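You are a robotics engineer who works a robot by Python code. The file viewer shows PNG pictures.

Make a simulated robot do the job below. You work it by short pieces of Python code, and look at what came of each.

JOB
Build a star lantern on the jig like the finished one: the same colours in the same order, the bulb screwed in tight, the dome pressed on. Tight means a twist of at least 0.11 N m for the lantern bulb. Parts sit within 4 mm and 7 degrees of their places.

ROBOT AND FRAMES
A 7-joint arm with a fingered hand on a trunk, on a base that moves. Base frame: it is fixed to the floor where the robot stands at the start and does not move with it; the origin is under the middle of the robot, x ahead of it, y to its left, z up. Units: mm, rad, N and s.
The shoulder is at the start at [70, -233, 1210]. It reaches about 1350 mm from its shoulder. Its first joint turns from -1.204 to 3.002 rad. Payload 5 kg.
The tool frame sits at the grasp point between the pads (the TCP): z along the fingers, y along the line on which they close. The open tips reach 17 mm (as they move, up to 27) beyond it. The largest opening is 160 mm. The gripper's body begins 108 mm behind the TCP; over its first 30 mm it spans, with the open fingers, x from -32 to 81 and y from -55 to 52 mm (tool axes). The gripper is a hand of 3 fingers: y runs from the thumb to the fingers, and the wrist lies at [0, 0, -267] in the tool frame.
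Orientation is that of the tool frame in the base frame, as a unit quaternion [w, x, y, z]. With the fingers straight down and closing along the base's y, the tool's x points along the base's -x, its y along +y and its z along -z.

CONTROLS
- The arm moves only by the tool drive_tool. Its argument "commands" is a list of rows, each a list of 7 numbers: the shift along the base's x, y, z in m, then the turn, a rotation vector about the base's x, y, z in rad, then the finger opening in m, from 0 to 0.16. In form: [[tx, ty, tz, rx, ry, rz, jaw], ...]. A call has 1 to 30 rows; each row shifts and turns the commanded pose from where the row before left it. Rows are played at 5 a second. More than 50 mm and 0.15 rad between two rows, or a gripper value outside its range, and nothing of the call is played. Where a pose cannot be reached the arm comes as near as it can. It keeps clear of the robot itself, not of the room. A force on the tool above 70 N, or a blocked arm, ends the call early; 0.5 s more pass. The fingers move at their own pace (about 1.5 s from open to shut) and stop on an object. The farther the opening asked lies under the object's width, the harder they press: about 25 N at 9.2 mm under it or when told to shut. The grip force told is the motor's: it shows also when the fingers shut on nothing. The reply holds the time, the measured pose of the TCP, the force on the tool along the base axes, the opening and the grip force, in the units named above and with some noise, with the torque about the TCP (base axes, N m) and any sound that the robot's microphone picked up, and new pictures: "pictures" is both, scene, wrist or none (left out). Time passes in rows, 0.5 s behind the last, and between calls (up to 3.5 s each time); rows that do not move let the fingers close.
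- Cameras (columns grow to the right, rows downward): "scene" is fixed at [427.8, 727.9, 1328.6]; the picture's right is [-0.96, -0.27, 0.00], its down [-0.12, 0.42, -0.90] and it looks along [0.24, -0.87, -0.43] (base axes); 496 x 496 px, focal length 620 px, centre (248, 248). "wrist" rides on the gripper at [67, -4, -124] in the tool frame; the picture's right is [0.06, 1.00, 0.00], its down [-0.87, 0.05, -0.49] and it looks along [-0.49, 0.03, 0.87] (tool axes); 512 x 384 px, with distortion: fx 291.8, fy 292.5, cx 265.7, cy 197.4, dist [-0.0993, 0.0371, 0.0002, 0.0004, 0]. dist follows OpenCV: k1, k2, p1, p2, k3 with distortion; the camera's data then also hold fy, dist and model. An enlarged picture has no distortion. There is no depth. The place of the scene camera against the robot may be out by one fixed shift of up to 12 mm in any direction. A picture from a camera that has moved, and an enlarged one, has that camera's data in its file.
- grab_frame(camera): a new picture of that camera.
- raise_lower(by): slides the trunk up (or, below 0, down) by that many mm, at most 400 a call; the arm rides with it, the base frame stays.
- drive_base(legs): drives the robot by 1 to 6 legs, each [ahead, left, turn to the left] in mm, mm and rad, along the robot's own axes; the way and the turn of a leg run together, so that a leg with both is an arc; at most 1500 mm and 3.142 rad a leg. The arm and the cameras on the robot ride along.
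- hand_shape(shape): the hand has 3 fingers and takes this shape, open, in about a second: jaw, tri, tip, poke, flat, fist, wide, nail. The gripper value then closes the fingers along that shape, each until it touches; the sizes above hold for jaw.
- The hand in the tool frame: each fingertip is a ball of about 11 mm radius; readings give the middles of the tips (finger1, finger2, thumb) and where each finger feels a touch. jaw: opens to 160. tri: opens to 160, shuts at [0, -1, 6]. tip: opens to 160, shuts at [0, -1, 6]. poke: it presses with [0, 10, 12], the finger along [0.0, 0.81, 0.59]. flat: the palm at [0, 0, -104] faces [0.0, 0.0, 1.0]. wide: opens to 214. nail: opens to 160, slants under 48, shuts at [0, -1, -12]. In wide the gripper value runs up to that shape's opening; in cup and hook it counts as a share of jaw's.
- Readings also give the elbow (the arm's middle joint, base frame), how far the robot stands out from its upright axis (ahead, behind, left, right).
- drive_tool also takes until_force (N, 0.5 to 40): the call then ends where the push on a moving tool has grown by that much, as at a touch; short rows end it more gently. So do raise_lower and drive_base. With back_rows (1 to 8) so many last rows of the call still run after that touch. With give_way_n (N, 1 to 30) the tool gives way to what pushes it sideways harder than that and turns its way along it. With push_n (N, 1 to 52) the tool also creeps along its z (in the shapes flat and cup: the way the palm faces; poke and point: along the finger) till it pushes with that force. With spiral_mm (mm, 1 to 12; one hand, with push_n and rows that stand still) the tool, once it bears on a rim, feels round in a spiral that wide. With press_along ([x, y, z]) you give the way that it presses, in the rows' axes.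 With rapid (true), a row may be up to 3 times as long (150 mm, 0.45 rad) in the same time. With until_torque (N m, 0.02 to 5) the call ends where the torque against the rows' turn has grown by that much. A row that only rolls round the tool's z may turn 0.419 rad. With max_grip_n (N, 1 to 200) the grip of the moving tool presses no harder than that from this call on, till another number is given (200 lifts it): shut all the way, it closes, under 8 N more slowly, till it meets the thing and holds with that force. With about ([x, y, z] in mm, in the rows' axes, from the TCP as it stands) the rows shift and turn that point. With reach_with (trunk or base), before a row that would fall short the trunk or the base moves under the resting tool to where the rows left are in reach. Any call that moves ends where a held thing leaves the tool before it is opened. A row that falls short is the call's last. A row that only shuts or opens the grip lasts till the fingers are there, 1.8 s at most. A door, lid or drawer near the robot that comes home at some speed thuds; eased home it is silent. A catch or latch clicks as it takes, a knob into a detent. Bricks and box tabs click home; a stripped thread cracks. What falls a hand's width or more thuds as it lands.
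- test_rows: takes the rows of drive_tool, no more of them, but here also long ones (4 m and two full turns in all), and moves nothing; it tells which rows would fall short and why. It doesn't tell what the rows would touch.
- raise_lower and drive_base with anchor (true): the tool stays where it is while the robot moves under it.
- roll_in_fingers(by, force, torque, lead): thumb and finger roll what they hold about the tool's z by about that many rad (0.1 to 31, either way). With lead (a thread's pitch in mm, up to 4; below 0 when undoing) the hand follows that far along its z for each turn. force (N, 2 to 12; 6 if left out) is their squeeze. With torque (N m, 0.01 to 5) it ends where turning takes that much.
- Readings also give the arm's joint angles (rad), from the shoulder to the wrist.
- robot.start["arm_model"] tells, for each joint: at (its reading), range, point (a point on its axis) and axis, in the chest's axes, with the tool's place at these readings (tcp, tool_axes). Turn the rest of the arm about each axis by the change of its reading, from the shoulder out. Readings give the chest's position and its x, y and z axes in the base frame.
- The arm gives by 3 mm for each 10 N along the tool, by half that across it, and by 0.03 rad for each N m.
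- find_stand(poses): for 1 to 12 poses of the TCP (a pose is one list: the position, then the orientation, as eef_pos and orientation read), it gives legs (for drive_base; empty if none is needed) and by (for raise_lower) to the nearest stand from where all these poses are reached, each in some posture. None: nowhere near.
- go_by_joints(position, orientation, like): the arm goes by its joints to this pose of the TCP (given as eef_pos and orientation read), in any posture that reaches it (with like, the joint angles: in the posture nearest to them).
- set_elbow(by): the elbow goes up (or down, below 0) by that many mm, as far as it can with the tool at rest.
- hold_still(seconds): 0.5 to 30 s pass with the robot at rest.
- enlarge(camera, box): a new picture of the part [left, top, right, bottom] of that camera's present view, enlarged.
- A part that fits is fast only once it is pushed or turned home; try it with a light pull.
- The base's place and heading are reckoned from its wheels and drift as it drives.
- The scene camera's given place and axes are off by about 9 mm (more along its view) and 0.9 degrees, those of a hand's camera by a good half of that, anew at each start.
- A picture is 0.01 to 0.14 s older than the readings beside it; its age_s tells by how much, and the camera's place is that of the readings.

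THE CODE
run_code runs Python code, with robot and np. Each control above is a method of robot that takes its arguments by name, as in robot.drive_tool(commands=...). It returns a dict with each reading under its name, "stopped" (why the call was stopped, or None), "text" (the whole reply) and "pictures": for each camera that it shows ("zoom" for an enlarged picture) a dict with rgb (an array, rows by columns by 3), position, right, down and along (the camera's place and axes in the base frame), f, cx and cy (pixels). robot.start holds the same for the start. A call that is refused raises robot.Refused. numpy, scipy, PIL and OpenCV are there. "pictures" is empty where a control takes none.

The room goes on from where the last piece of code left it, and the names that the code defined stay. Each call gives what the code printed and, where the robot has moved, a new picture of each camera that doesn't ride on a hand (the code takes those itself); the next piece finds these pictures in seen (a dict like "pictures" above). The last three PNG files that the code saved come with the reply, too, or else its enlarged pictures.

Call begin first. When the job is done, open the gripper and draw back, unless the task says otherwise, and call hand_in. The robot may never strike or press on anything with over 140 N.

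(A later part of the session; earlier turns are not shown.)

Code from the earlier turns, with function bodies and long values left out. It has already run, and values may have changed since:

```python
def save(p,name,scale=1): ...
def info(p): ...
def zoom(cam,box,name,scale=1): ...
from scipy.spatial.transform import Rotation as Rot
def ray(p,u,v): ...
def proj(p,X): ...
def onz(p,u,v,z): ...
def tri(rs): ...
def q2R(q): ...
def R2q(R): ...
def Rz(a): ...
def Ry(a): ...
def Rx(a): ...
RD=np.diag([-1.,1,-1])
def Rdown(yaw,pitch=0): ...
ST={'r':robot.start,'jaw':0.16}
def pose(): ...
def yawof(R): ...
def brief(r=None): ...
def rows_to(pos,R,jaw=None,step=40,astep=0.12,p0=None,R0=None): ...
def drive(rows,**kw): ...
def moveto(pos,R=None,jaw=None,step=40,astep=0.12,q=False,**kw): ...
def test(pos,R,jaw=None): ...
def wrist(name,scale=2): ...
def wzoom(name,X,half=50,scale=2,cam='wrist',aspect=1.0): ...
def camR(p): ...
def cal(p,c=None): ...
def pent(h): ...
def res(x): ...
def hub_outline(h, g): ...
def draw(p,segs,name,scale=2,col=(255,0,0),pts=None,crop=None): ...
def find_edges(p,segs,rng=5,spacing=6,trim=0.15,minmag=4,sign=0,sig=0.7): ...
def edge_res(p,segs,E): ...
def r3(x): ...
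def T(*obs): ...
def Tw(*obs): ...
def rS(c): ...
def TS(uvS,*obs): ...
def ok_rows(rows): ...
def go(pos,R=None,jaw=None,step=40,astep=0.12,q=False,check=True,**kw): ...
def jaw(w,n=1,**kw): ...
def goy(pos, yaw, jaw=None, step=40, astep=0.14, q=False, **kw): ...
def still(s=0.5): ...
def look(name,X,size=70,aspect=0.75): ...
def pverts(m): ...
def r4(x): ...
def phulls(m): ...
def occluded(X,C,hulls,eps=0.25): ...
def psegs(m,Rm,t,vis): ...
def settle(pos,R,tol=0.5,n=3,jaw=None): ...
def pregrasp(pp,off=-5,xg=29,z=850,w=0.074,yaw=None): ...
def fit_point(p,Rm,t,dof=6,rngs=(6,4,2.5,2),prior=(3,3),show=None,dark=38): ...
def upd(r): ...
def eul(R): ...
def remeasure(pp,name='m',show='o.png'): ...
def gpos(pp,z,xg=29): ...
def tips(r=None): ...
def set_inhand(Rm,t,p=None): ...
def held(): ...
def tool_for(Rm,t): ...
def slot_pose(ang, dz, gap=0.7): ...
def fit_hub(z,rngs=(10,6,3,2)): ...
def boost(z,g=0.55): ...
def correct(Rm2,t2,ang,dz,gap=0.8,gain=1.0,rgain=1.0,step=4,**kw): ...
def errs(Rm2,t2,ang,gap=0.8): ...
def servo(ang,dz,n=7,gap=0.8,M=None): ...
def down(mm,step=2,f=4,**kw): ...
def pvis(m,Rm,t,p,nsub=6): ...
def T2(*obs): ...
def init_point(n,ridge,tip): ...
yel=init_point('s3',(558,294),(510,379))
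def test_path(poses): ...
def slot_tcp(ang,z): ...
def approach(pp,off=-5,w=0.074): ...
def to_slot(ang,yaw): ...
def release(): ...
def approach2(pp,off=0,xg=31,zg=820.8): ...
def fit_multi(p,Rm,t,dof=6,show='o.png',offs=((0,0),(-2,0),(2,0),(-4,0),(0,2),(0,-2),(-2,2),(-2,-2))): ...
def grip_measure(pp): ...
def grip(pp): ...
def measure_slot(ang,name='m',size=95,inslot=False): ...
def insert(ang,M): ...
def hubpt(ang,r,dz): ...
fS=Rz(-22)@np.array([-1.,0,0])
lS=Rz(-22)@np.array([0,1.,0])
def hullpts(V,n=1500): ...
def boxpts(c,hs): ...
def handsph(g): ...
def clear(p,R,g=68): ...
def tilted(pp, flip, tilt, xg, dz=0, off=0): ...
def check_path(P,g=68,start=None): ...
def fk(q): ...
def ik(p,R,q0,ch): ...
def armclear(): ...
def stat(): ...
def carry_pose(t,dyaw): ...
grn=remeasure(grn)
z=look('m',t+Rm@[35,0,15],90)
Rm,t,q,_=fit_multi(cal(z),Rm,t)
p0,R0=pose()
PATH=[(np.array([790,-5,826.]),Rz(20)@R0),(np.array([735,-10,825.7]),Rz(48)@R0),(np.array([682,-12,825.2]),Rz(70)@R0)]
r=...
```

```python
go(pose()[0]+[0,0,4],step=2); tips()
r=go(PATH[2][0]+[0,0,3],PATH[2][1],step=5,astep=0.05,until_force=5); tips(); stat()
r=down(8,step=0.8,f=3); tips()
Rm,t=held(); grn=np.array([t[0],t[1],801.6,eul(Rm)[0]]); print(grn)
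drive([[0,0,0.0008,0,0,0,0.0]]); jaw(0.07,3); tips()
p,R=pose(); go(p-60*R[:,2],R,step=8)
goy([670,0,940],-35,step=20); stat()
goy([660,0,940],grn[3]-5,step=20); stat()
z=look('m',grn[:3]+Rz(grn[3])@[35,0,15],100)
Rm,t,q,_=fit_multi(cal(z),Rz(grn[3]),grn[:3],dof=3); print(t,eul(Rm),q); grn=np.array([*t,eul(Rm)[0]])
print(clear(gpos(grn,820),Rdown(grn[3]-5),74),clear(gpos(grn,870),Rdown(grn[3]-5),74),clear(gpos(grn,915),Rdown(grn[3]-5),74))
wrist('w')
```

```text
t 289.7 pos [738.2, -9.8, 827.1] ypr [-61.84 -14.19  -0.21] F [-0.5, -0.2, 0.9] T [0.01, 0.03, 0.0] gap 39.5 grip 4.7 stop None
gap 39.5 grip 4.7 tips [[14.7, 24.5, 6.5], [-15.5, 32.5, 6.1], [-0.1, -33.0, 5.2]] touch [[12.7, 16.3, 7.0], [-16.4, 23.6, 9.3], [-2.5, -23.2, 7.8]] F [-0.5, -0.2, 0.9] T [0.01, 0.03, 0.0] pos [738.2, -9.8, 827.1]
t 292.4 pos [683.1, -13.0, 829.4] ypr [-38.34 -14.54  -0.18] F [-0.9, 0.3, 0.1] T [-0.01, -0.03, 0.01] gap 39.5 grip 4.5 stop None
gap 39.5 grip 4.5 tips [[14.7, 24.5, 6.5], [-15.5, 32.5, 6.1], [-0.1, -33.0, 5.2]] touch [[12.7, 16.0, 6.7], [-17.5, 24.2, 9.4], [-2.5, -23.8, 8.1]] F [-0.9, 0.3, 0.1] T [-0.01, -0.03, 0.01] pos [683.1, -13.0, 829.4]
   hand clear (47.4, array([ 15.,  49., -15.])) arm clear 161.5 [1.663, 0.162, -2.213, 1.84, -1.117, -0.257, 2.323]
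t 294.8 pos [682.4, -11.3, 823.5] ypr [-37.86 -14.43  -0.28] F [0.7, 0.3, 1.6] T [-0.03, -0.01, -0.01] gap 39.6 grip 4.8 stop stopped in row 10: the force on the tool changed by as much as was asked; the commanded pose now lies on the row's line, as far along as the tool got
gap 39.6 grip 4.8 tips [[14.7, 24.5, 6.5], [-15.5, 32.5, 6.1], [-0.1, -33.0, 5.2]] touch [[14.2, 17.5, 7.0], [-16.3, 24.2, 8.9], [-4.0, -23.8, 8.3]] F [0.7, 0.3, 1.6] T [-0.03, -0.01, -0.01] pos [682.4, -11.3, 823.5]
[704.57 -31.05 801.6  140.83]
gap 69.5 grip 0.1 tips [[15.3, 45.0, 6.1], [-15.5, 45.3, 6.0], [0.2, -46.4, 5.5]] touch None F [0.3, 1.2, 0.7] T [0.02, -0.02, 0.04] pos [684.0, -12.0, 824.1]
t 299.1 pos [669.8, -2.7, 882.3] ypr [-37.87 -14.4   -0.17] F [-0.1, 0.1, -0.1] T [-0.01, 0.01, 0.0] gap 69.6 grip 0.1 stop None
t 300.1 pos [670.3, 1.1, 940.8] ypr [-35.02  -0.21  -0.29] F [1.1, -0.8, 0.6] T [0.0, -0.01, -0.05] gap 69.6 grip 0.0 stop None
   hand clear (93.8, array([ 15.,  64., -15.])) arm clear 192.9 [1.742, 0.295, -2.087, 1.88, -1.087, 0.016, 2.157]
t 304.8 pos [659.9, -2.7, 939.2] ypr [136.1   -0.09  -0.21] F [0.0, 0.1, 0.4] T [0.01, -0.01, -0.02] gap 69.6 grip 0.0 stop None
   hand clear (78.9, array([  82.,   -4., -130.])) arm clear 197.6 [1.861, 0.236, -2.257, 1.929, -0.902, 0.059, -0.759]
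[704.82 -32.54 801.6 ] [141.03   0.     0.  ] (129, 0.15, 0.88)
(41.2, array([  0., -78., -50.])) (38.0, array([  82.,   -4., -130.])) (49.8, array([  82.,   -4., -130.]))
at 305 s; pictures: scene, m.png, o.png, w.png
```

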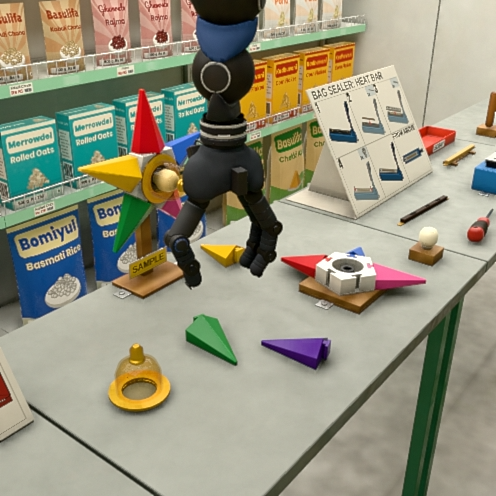

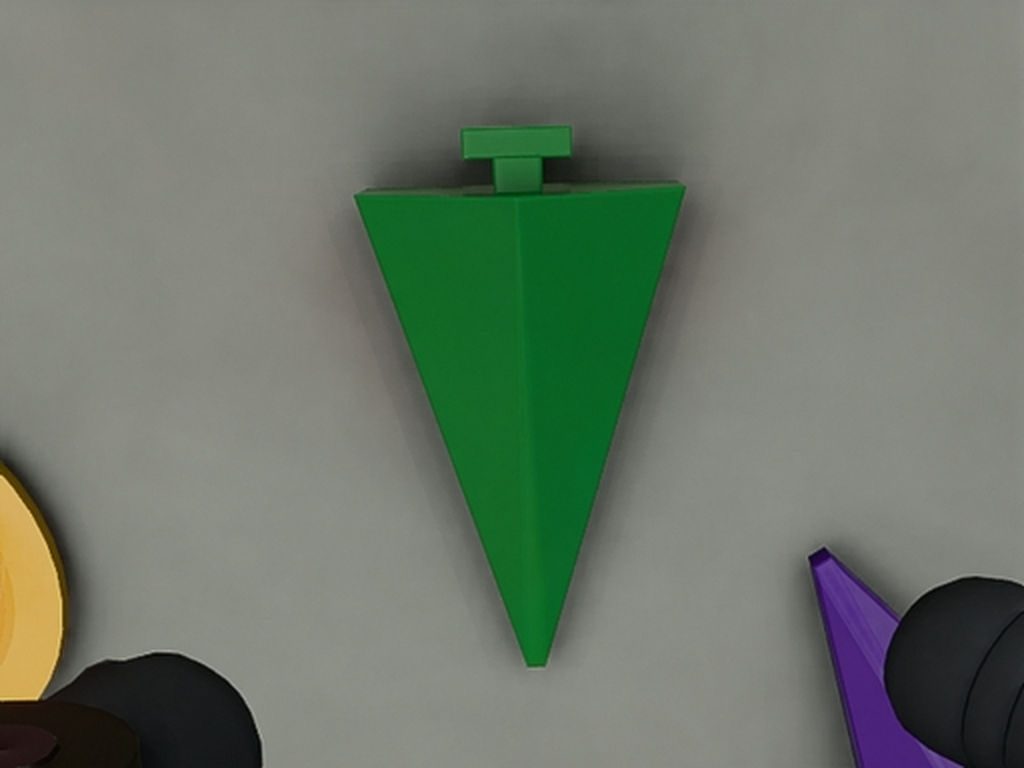

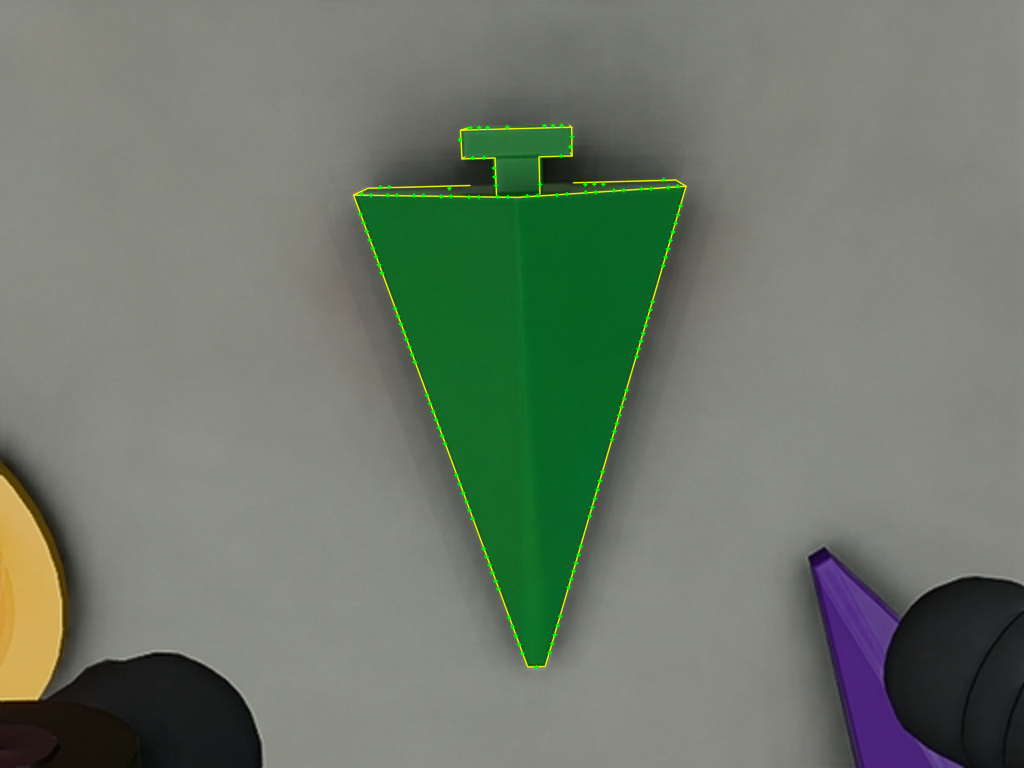

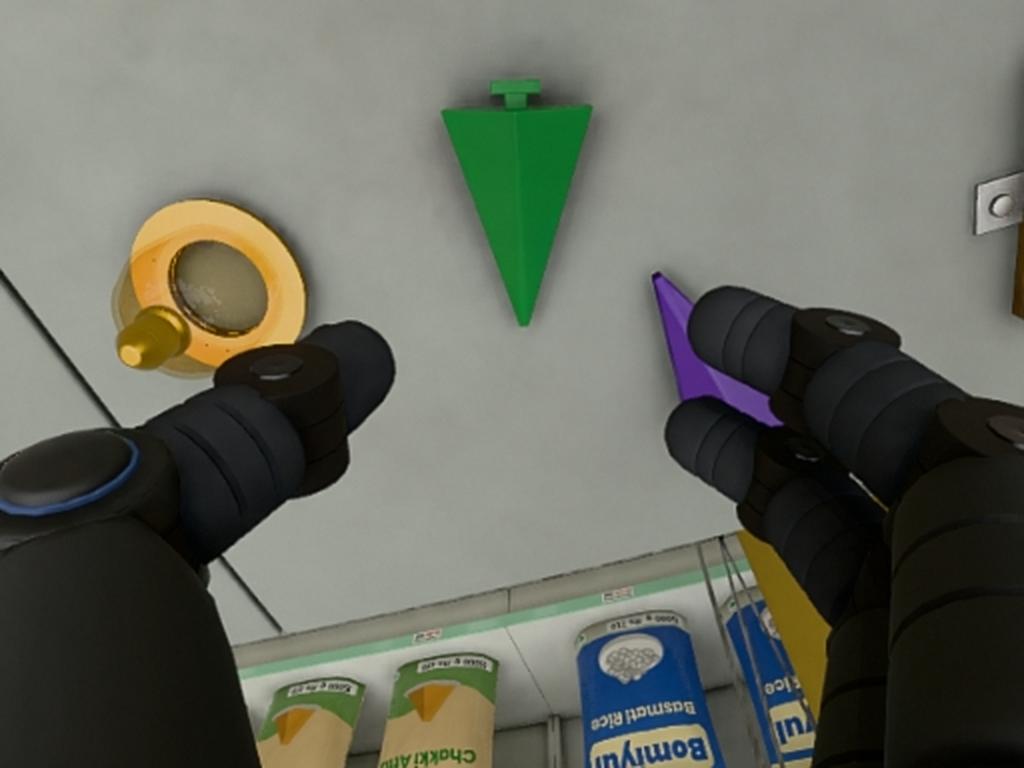

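```python
def remeasure(pp,name='m',show='o.png'):
    z=look(name,pp[:3]+Rz(pp[3])@[35,0,15],90)
    Rm,t,q,_=fit_multi(cal(z),Rz(pp[3]),pp[:3],dof=3,show=show)
    ph=eul(Rm)[0]; ph+=360*round((pp[3]-ph)/360); print('point',t,round(ph,2),q)
    if q[0]<70 or q[1]>0.8: raise RuntimeError('poor fit')
    return np.array([*t,ph])
goy(gpos(grn,900),grn[3]-5,jaw=0.07,step=15)
grn,e=approach2(grn,off=-5,xg=29)
if abs(e[0]-29)<3 and abs(e[1])<3 and e[2]<20.3: q=grip(grn)
```

```text
t 306.5 pos [681.8, -14.2, 900.4] ypr [135.69   0.09   0.21] F [-0.5, 0.5, 0.5] T [0.0, 0.01, 0.01] gap 69.6 grip 0.0 stop None
t 308.8 pos [682.7, -12.6, 858.7] ypr [136.21   0.19   0.17] F [-0.4, 0.5, 0.0] T [-0.03, 0.03, 0.0] gap 69.6 grip 0.0 stop None
point [705.18 -32.01 801.6 ] 141.1 (138, 0.24, 0.62)
t 311.7 pos [682.6, -14.4, 820.0] ypr [136.31   0.04   0.11] F [0.1, 0.2, 0.5] T [-0.03, 0.01, 0.0] gap 69.6 grip 0.0 stop None
point [705.28 -31.84 801.6 ] 141.16 (138, 0.4, 0.62)
TCP in point frame [28.75  0.62 18.7 ] touch None
gap 40.3 grip 5.1 tips [[15.6, 32.5, 6.1], [-14.5, 26.2, 6.2], [0.6, -31.9, 3.6]] touch [[16.6, 23.9, 6.1], [-13.0, 16.7, 6.1], [2.1, -21.6, 3.9]] F [0.0, -0.7, 0.5] T [0.01, -0.01, -0.02] pos [682.5, -14.3, 820.3]
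gap 36.9 grip 15.4 tips [[14.5, 31.4, 5.7], [-14.1, 24.8, 6.2], [0.1, -30.7, 4.7]] touch [[16.6, 24.1, 5.5], [-13.5, 17.3, 6.6], [3.4, -21.8, 5.5]] F [-0.1, -0.6, 0.5] T [0.01, -0.01, 0.02] pos [682.5, -14.3, 820.3]
[705.82 -33.71 801.75] [139.35  -0.55  -0.08] (106, 0.1, 0.91)
in hand [30.27 -2.08 18.55] [-3.04 -0.55  0.08]
at 316 s; pictures: scene, m.png, o.png
```

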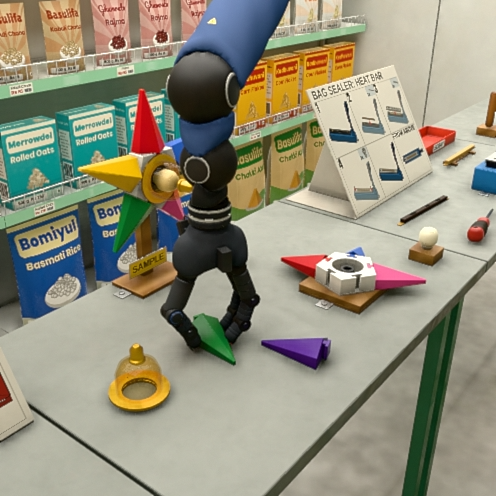

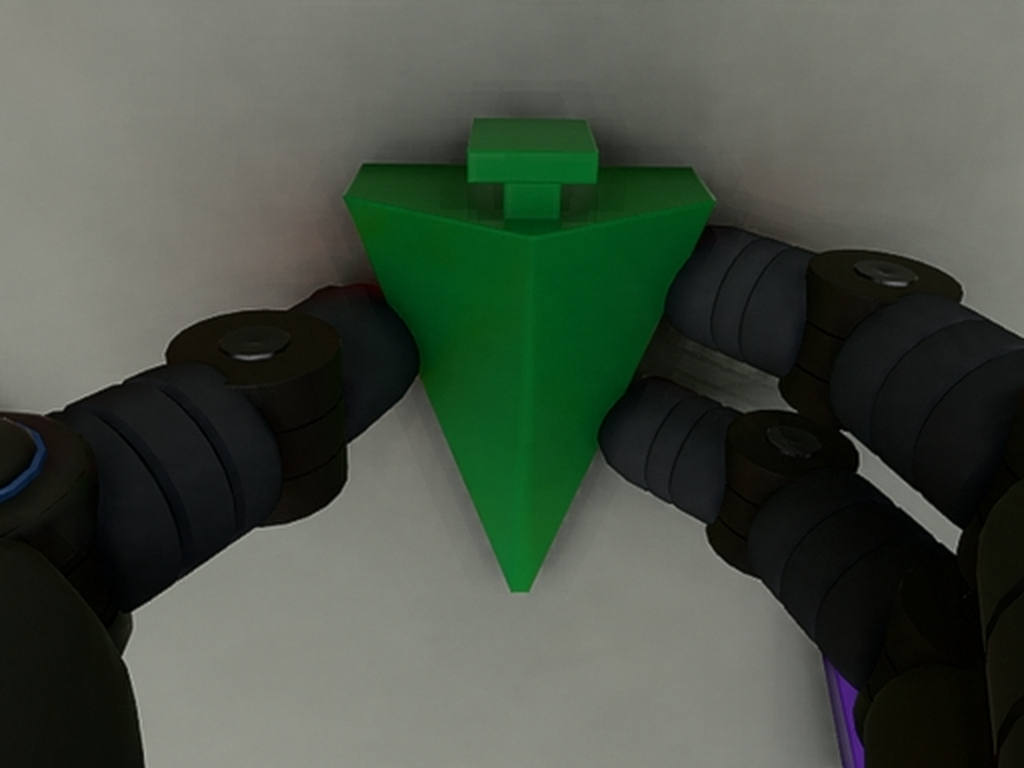

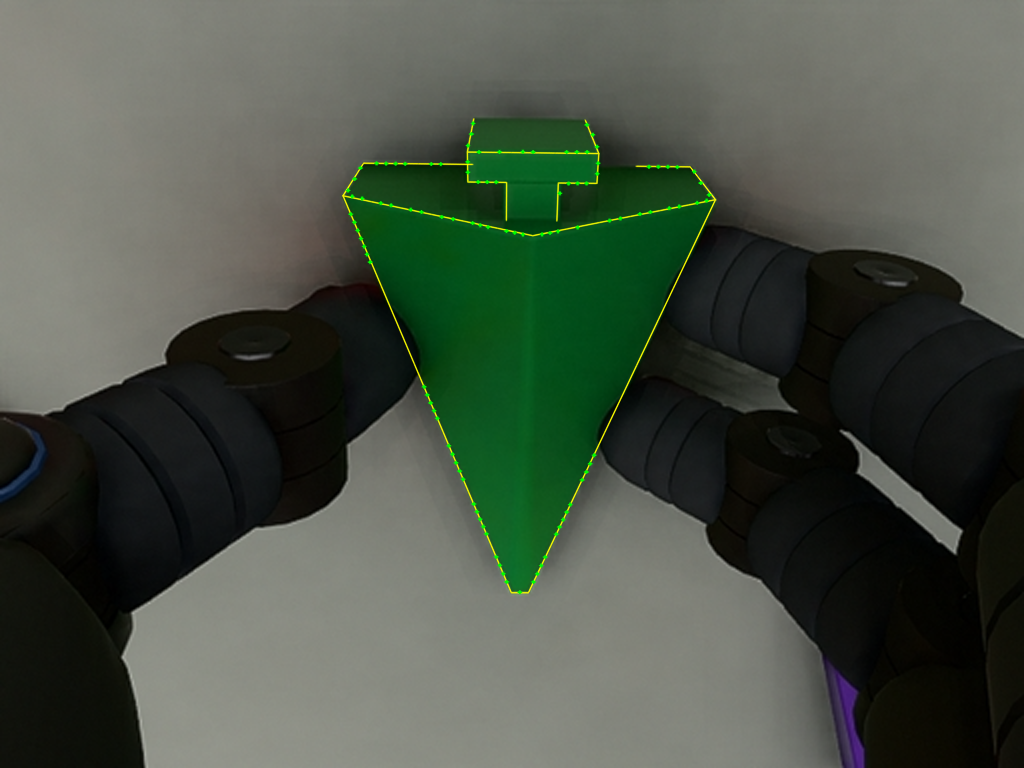

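```python
go(pose()[0]+[0,0,25],step=6); tips()
goy([660,-10,925],135,step=20)
goy([540,-90,930],125,step=30)
M=to_slot(122,119); print(ST['r']['joint angles'])
```

```text
t 317.8 pos [683.7, -13.6, 844.5] ypr [136.31   0.     0.  ] F [0.1, 1.1, -0.2] T [0.02, 0.02, 0.0] gap 36.9 grip 16.2 stop None
gap 36.9 grip 16.2 tips [[14.5, 31.4, 5.7], [-14.1, 24.8, 6.2], [0.1, -30.7, 4.7]] touch [[17.1, 24.1, 5.8], [-13.2, 16.7, 6.2], [4.1, -21.9, 4.7]] F [0.1, 1.1, -0.2] T [0.02, 0.02, 0.0] pos [683.7, -13.6, 844.5]
t 319.4 pos [660.1, -12.2, 923.5] ypr [134.82  -0.18  -0.42] F [-0.2, -0.1, 0.1] T [0.01, -0.02, 0.01] gap 36.9 grip 16.2 stop None
t 320.8 pos [539.7, -88.5, 931.8] ypr [125.08   0.05   0.1 ] F [-1.2, -0.3, -0.2] T [-0.03, 0.0, 0.04] gap 36.9 grip 16.0 stop None
target [ 469.4  -175.56  879.28] [118.96   0.56   0.05]
t 322.1 pos [468.9, -174.9, 930.8] ypr [119.07   0.02   0.26] F [0.5, -0.6, -0.1] T [-0.03, 0.02, 0.02] gap 37.0 grip 15.7 stop None
t 323.2 pos [470.3, -176.9, 892.8] ypr [119.17   0.51  -0.03] F [-0.1, -0.8, -0.2] T [0.03, -0.01, -0.04] gap 37.0 grip 16.0 stop None
t 324.3 pos [469.1, -176.4, 880.5] ypr [118.56   0.37   0.18] F [0.4, 0.2, -0.3] T [0.01, -0.03, 0.03] gap 37.0 grip 16.1 stop None
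gap 37.0 grip 16.1 tips [[14.5, 31.4, 5.7], [-14.1, 24.8, 6.2], [0.1, -30.7, 4.7]] touch [[16.7, 24.0, 6.0], [-12.7, 16.9, 7.1], [3.5, -22.1, 5.6]] F [0.4, 0.2, -0.3] T [0.01, -0.03, 0.03] pos [469.1, -176.4, 880.5]
rel [ 0.26  0.77 11.88] ypr [-0.98  0.2   0.01] fit (100, 0.05, 0.86) hub (115, 0.05, 0.98) [ 2.38 -0.7   0.39  0.07 -0.51  0.5 ]
rel [-0.01  0.3   3.59] ypr [ 0.06  0.18 -0.04] fit (88, 0.05, 0.85) hub (106, 0.06, 0.97) [ 3.25  1.02 -0.93  0.03 -0.73  0.31]
rel [0.8  0.28 3.41] ypr [ 0.11  0.33 -0.26] fit (101, 0.07, 0.84) hub (113, 0.05, 0.98) [ 2.11  0.01  0.33  0.01 -0.78  0.41]
[1.555, 0.646, -2.175, 2.297, -1.103, -0.408, -0.529]
at 327 s; pictures: scene, m.png, o.png
```

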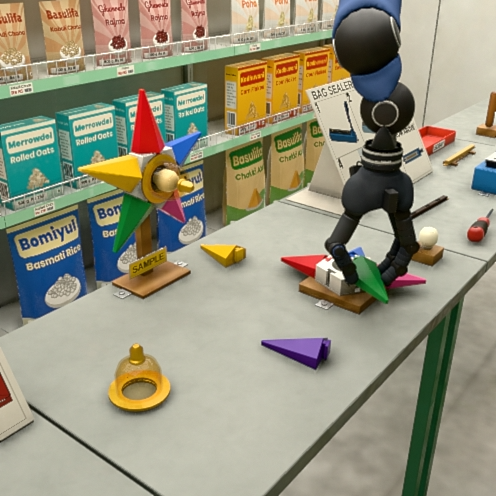

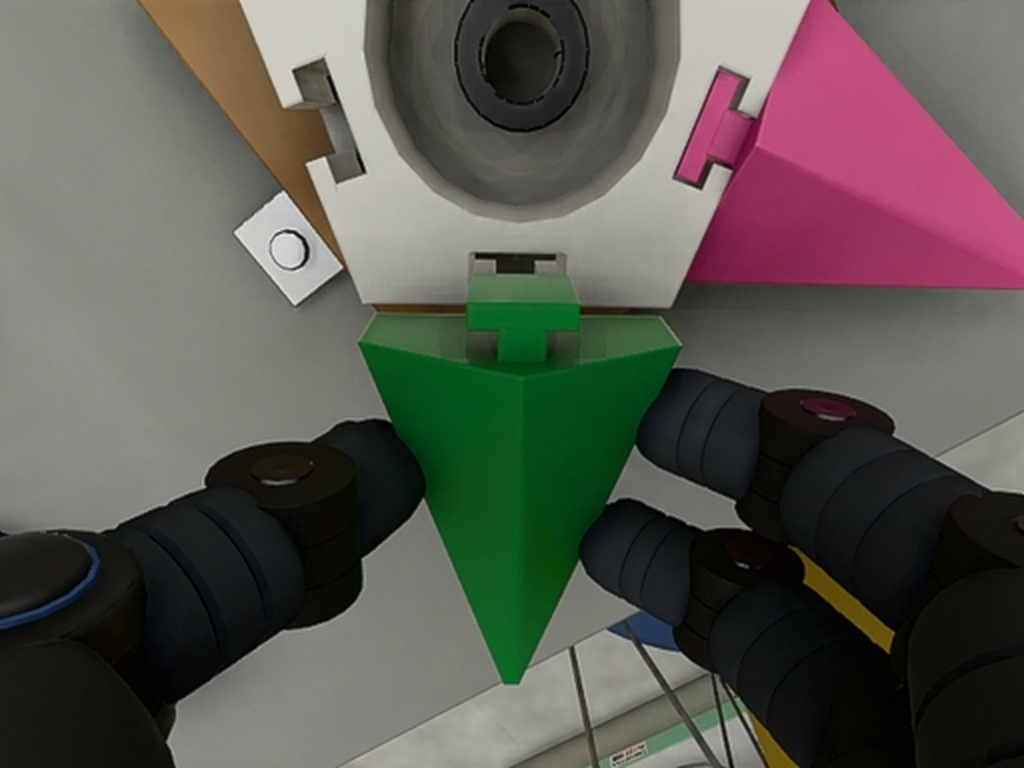

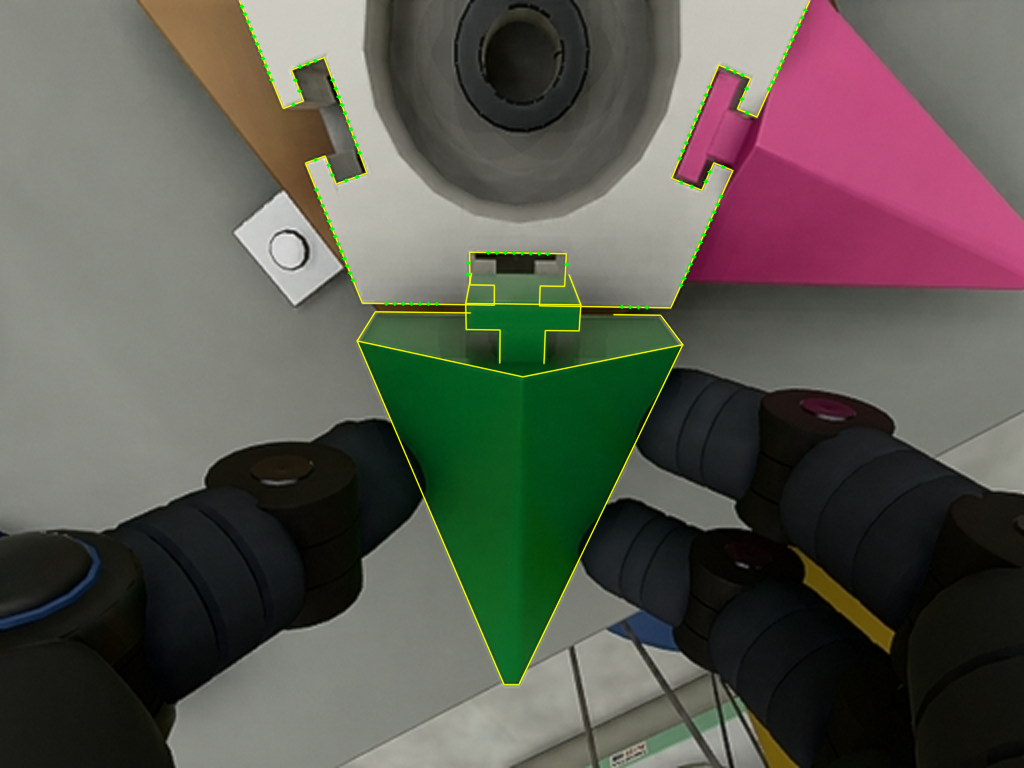

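```python
ok=insert(122,M); print(ok)
if ok: release(); look('c1',hubpt(122,45,-10),110)
zoom('scene',[275,190,445,360],'z1.png',2);
```

```text
t 329.4 pos [468.6, -175.6, 857.4] ypr [119.59   0.21   0.14] F [-0.7, 0.3, 0.4] T [0.02, 0.01, 0.03] gap 37.2 grip 15.8 stop None
rel [ -1.43  -1.24 -12.76] ypr [ 0.16  0.43 -1.21] fit (37, 0.03, 0.92) hub (121, 0.06, 1.0) [ 1.25 -0.64 -1.1   0.07 -0.54  0.49]
t 333.2 pos [469.5, -174.8, 836.2] ypr [119.59   0.21   0.14] F [-0.4, 0.6, 1.6] T [0.02, -0.01, 0.02] gap 37.9 grip 16.0 stop stopped in row 13: the force on the tool changed by as much as was asked; the commanded pose now lies on the row's line, as far along as the tool got
gap 37.9 grip 15.9 tips [[14.5, 31.4, 5.7], [-14.1, 24.8, 6.2], [0.3, -29.9, 4.1]] touch [[16.9, 24.0, 6.0], [-12.7, 17.2, 5.9], [2.7, -22.0, 4.2]] F [0.2, 0.7, 1.2] T [0.0, -0.05, 0.01] pos [469.5, -174.8, 836.2]
depth -33.75974251030016 [0.53, -0.19, 2.19]
True
gap 58.0 grip 0.0 tips [[14.5, 39.9, 6.3], [-15.3, 39.0, 5.6], [-0.8, -39.8, 4.8]] touch None F [-0.4, 0.3, -0.4] T [0.0, -0.01, 0.01] pos [469.5, -174.3, 836.7]
t 338.0 pos [468.4, -175.0, 891.0] ypr [119.74   0.31   0.08] F [0.2, -0.2, 0.2] T [0.01, -0.01, 0.01] gap 58.0 grip 0.0 stop None
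at 339 s; pictures: scene, m.png, c1.png, z1.png
```

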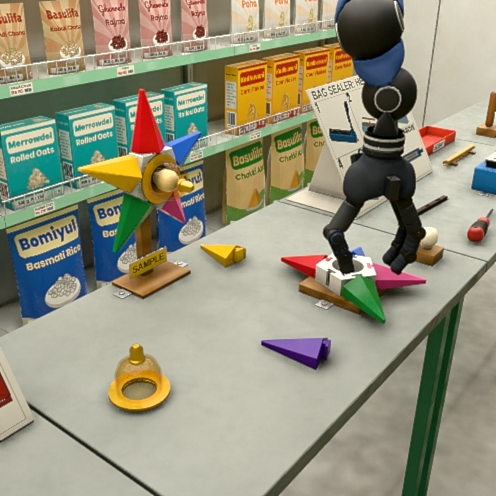

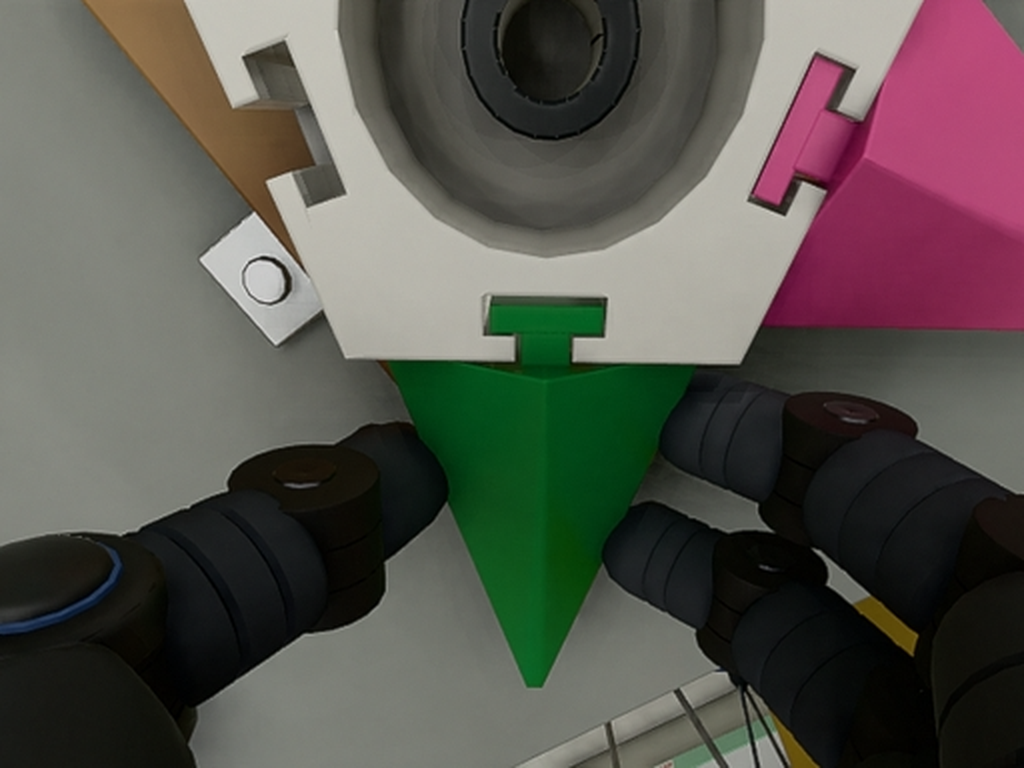

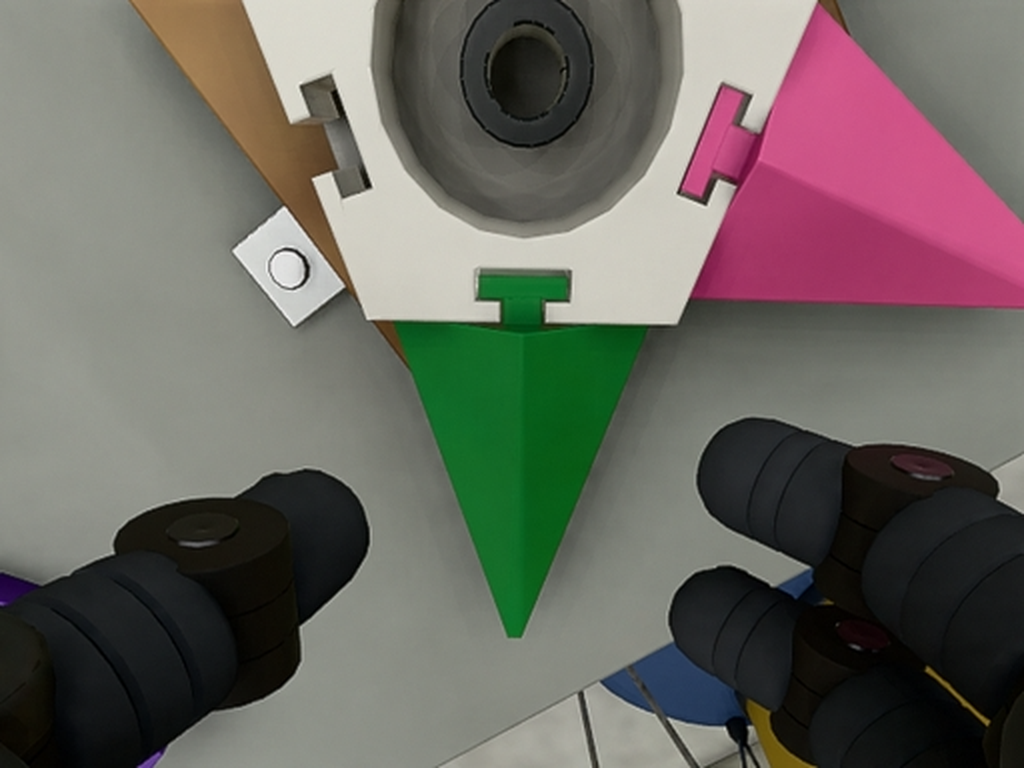

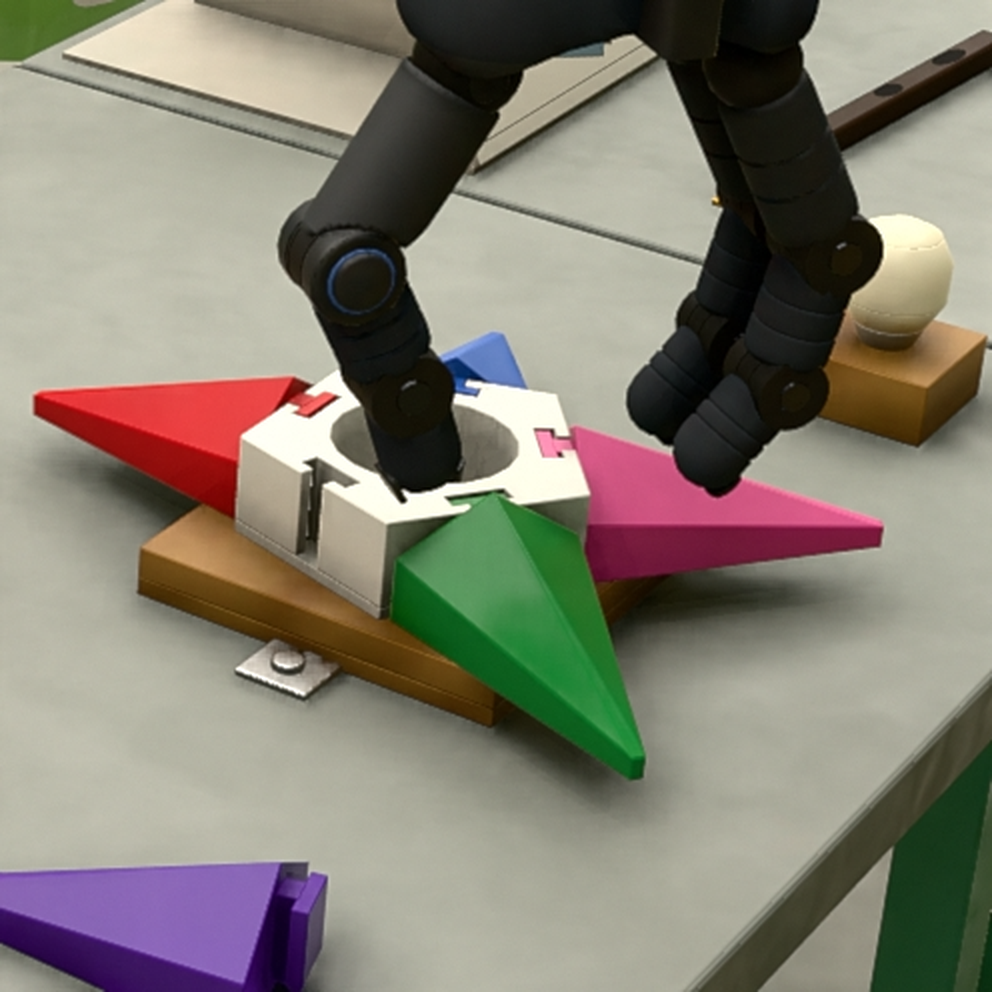

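```python
goy([500,-200,940],110)
goy([650,-290,920],-28,jaw=0.066,step=25); stat()
yel=remeasure(yel); ey=Rz(yel[3])@np.array([1.,0,0])
for tilt in (0,4,7,10):
    for off in (-6,0,6):
        print(tilt,off,clear(*tilted(yel,False,tilt,24,off=off),66),clear(*tilted(yel,False,tilt,5,20,off=off),66))
wrist('w')
```

```text
t 339.4 pos [500.7, -199.3, 939.5] ypr [109.7   -0.25   0.04] F [0.1, -0.6, -0.7] T [-0.01, 0.01, -0.02] gap 58.0 grip 0.0 stop None
t 343.4 pos [650.3, -289.4, 919.4] ypr [-28.02   0.44  -0.11] F [0.0, -0.1, -0.2] T [-0.07, -0.05, -0.01] gap 65.6 grip 0.1 stop None
   hand clear (87.0, array([-15.,  68., -55.])) arm clear 141.7 [1.569, 0.857, -1.97, 1.974, -1.203, -0.154, 1.574]
point [ 724.28 -280.53  801.6 ] -25.76 (117, 0.18, 0.92)
0 -6 (6.4, array([-15.,  61., -69.])) (19.6, array([-15.,  68., -55.]))
0 0 (11.5, array([-15.,  61., -69.])) (25.6, array([-15.,  68., -55.]))
0 6 (17.1, array([-15.,  61., -69.])) (31.6, array([-15.,  61., -69.]))
4 -6 (10.1, array([-15.,  68., -55.])) (22.6, array([-15.,  68., -55.]))
4 0 (15.7, array([-15.,  61., -69.])) (28.8, array([-15.,  68., -55.]))
4 6 (21.1, array([-15.,  62., -15.])) (35.3, array([-15.,  68., -55.]))
7 -6 (12.4, array([-15.,  68., -55.])) (25.0, array([-15.,  68., -55.]))
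7 0 (18.8, array([-15.,  61., -69.])) (31.3, array([-15.,  68., -55.]))
7 6 (22.1, array([-15.,  62., -15.])) (37.8, array([-15.,  68., -55.]))
10 -6 (14.8, array([-15.,  68., -55.])) (27.4, array([-15.,  68., -55.]))
10 0 (21.3, array([-15.,  68., -55.])) (33.8, array([-15.,  68., -55.]))
10 6 (23.2, array([-15.,  62., -15.])) (39.0, array([-15.,  53.,  -4.]))
at 344 s; pictures: scene, m.png, o.png, w.png
```

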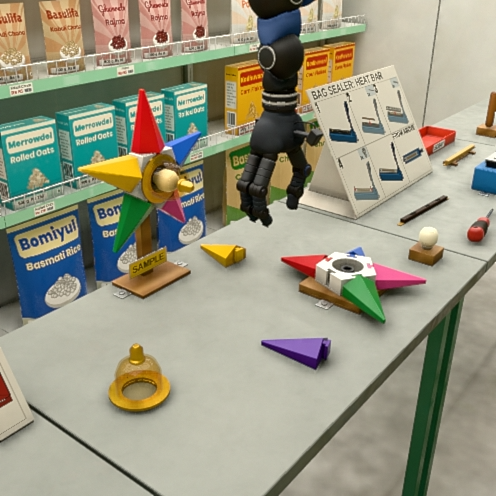

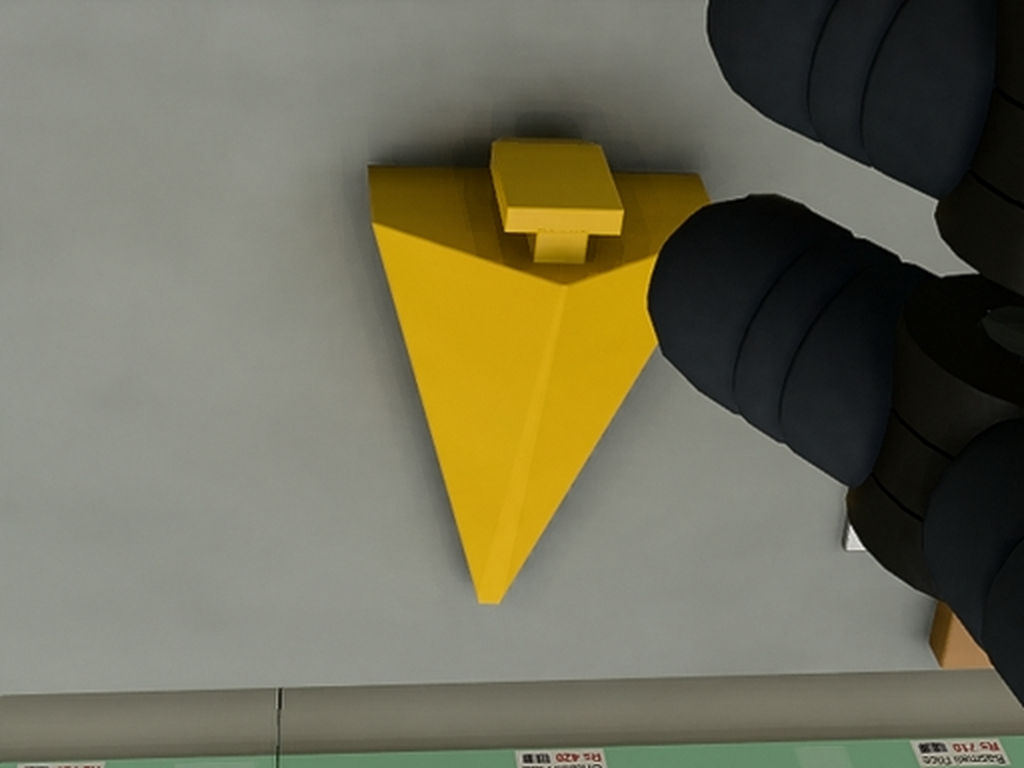

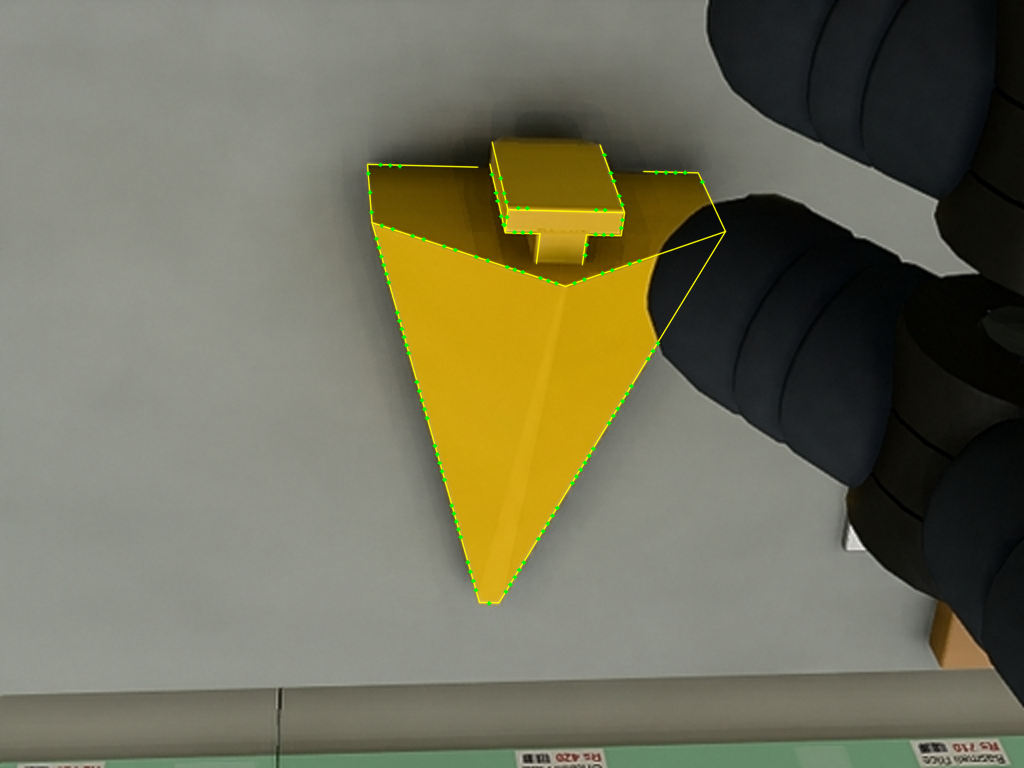

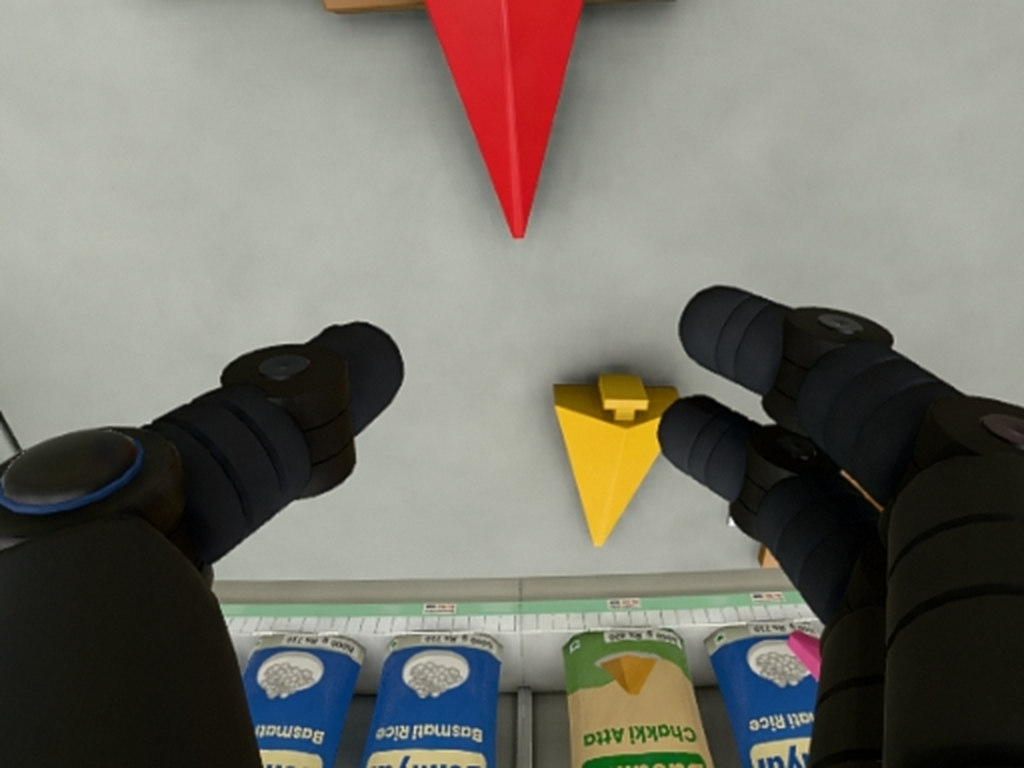

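```python
pg,Rg=tilted(yel,False,5,23,off=2)
PATH=[(pg-45*ey+[0,0,50],Rg),(pg-14*ey+[0,0,20],Rg),(pg,Rg)]
check_path(PATH,g=68)
go(*PATH[0],step=12,jaw=0.069); stat(); yel=remeasure(yel); pg,Rg=tilted(yel,False,5,23,off=2)
r=go(pg-14*ey+[0,0,20],Rg,step=4,until_force=3); stat(); assert not r['stopped']
yel=remeasure(yel); pg,Rg=tilted(yel,False,5,23,off=2)
r=go(pg+[0,0,0.5],Rg,step=3,until_force=3); stat(); tips()
yel=remeasure(yel); p,R=pose(); print('TCP in point frame',Rz(yel[3]).T@(p-yel[:3]),'planned z',pg[2])
zoom('scene',[130,90,330,290],'z1.png',2); wrist('w')
```

```text
[ 704. -271.  871.] min clear (50.4, array([ -42.,    0., -135.]))
[ 732. -284.  841.] min clear (27.8, array([-15.,  69., -55.]))
[ 745. -291.  821.] min clear (19.3, array([-15.,  62., -69.]))
every row is in reach
t 345.6 pos [704.2, -269.6, 871.7] ypr [-23.79  -5.03   0.01] F [-0.5, 0.2, 0.1] T [-0.01, -0.02, 0.02] gap 68.7 grip 0.0 stop None
   hand clear (50.5, array([ -42.,    0., -135.])) arm clear 90.4 [1.504, 0.768, -1.977, 1.857, -1.138, -0.264, 1.475]
point [ 723.72 -282.11  801.6 ] -25.69 (123, 0.13, 0.93)
t 348.7 pos [731.6, -287.4, 841.0] ypr [-23.8   -5.12   0.14] F [0.2, 0.2, -0.8] T [0.03, 0.01, 0.02] gap 68.7 grip 0.2 stop None
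   hand clear (28.1, array([-15.,  69., -55.])) arm clear 48.3 [1.466, 0.757, -1.977, 1.758, -1.094, -0.253, 1.389]
point [ 724.54 -282.26  801.6 ] -25.84 (86, 0.16, 0.86)
t 351.4 pos [746.3, -291.7, 823.7] ypr [-23.78  -4.5   -0.22] F [-0.9, 0.8, -0.3] T [0.01, -0.02, 0.03] gap 68.7 grip 0.0 stop None
   hand clear (16.8, array([-15.,  62., -69.])) arm clear 23.3 [1.456, 0.737, -1.995, 1.698, -1.07, -0.232, 1.356]
gap 68.7 grip 0.0 tips [[15.9, 45.6, 5.3], [-15.0, 44.9, 5.2], [1.2, -44.9, 4.5]] touch None F [-0.9, 0.8, -0.3] T [0.01, -0.02, 0.03] pos [746.3, -291.7, 823.7]
point [ 723.94 -282.09  801.6 ] -25.85 (106, 0.21, 0.7)
TCP in point frame [23.36  0.53 21.5 ] planned z 821.3826016788112
at 352 s; pictures: scene, o.png, z1.png, w.png
```

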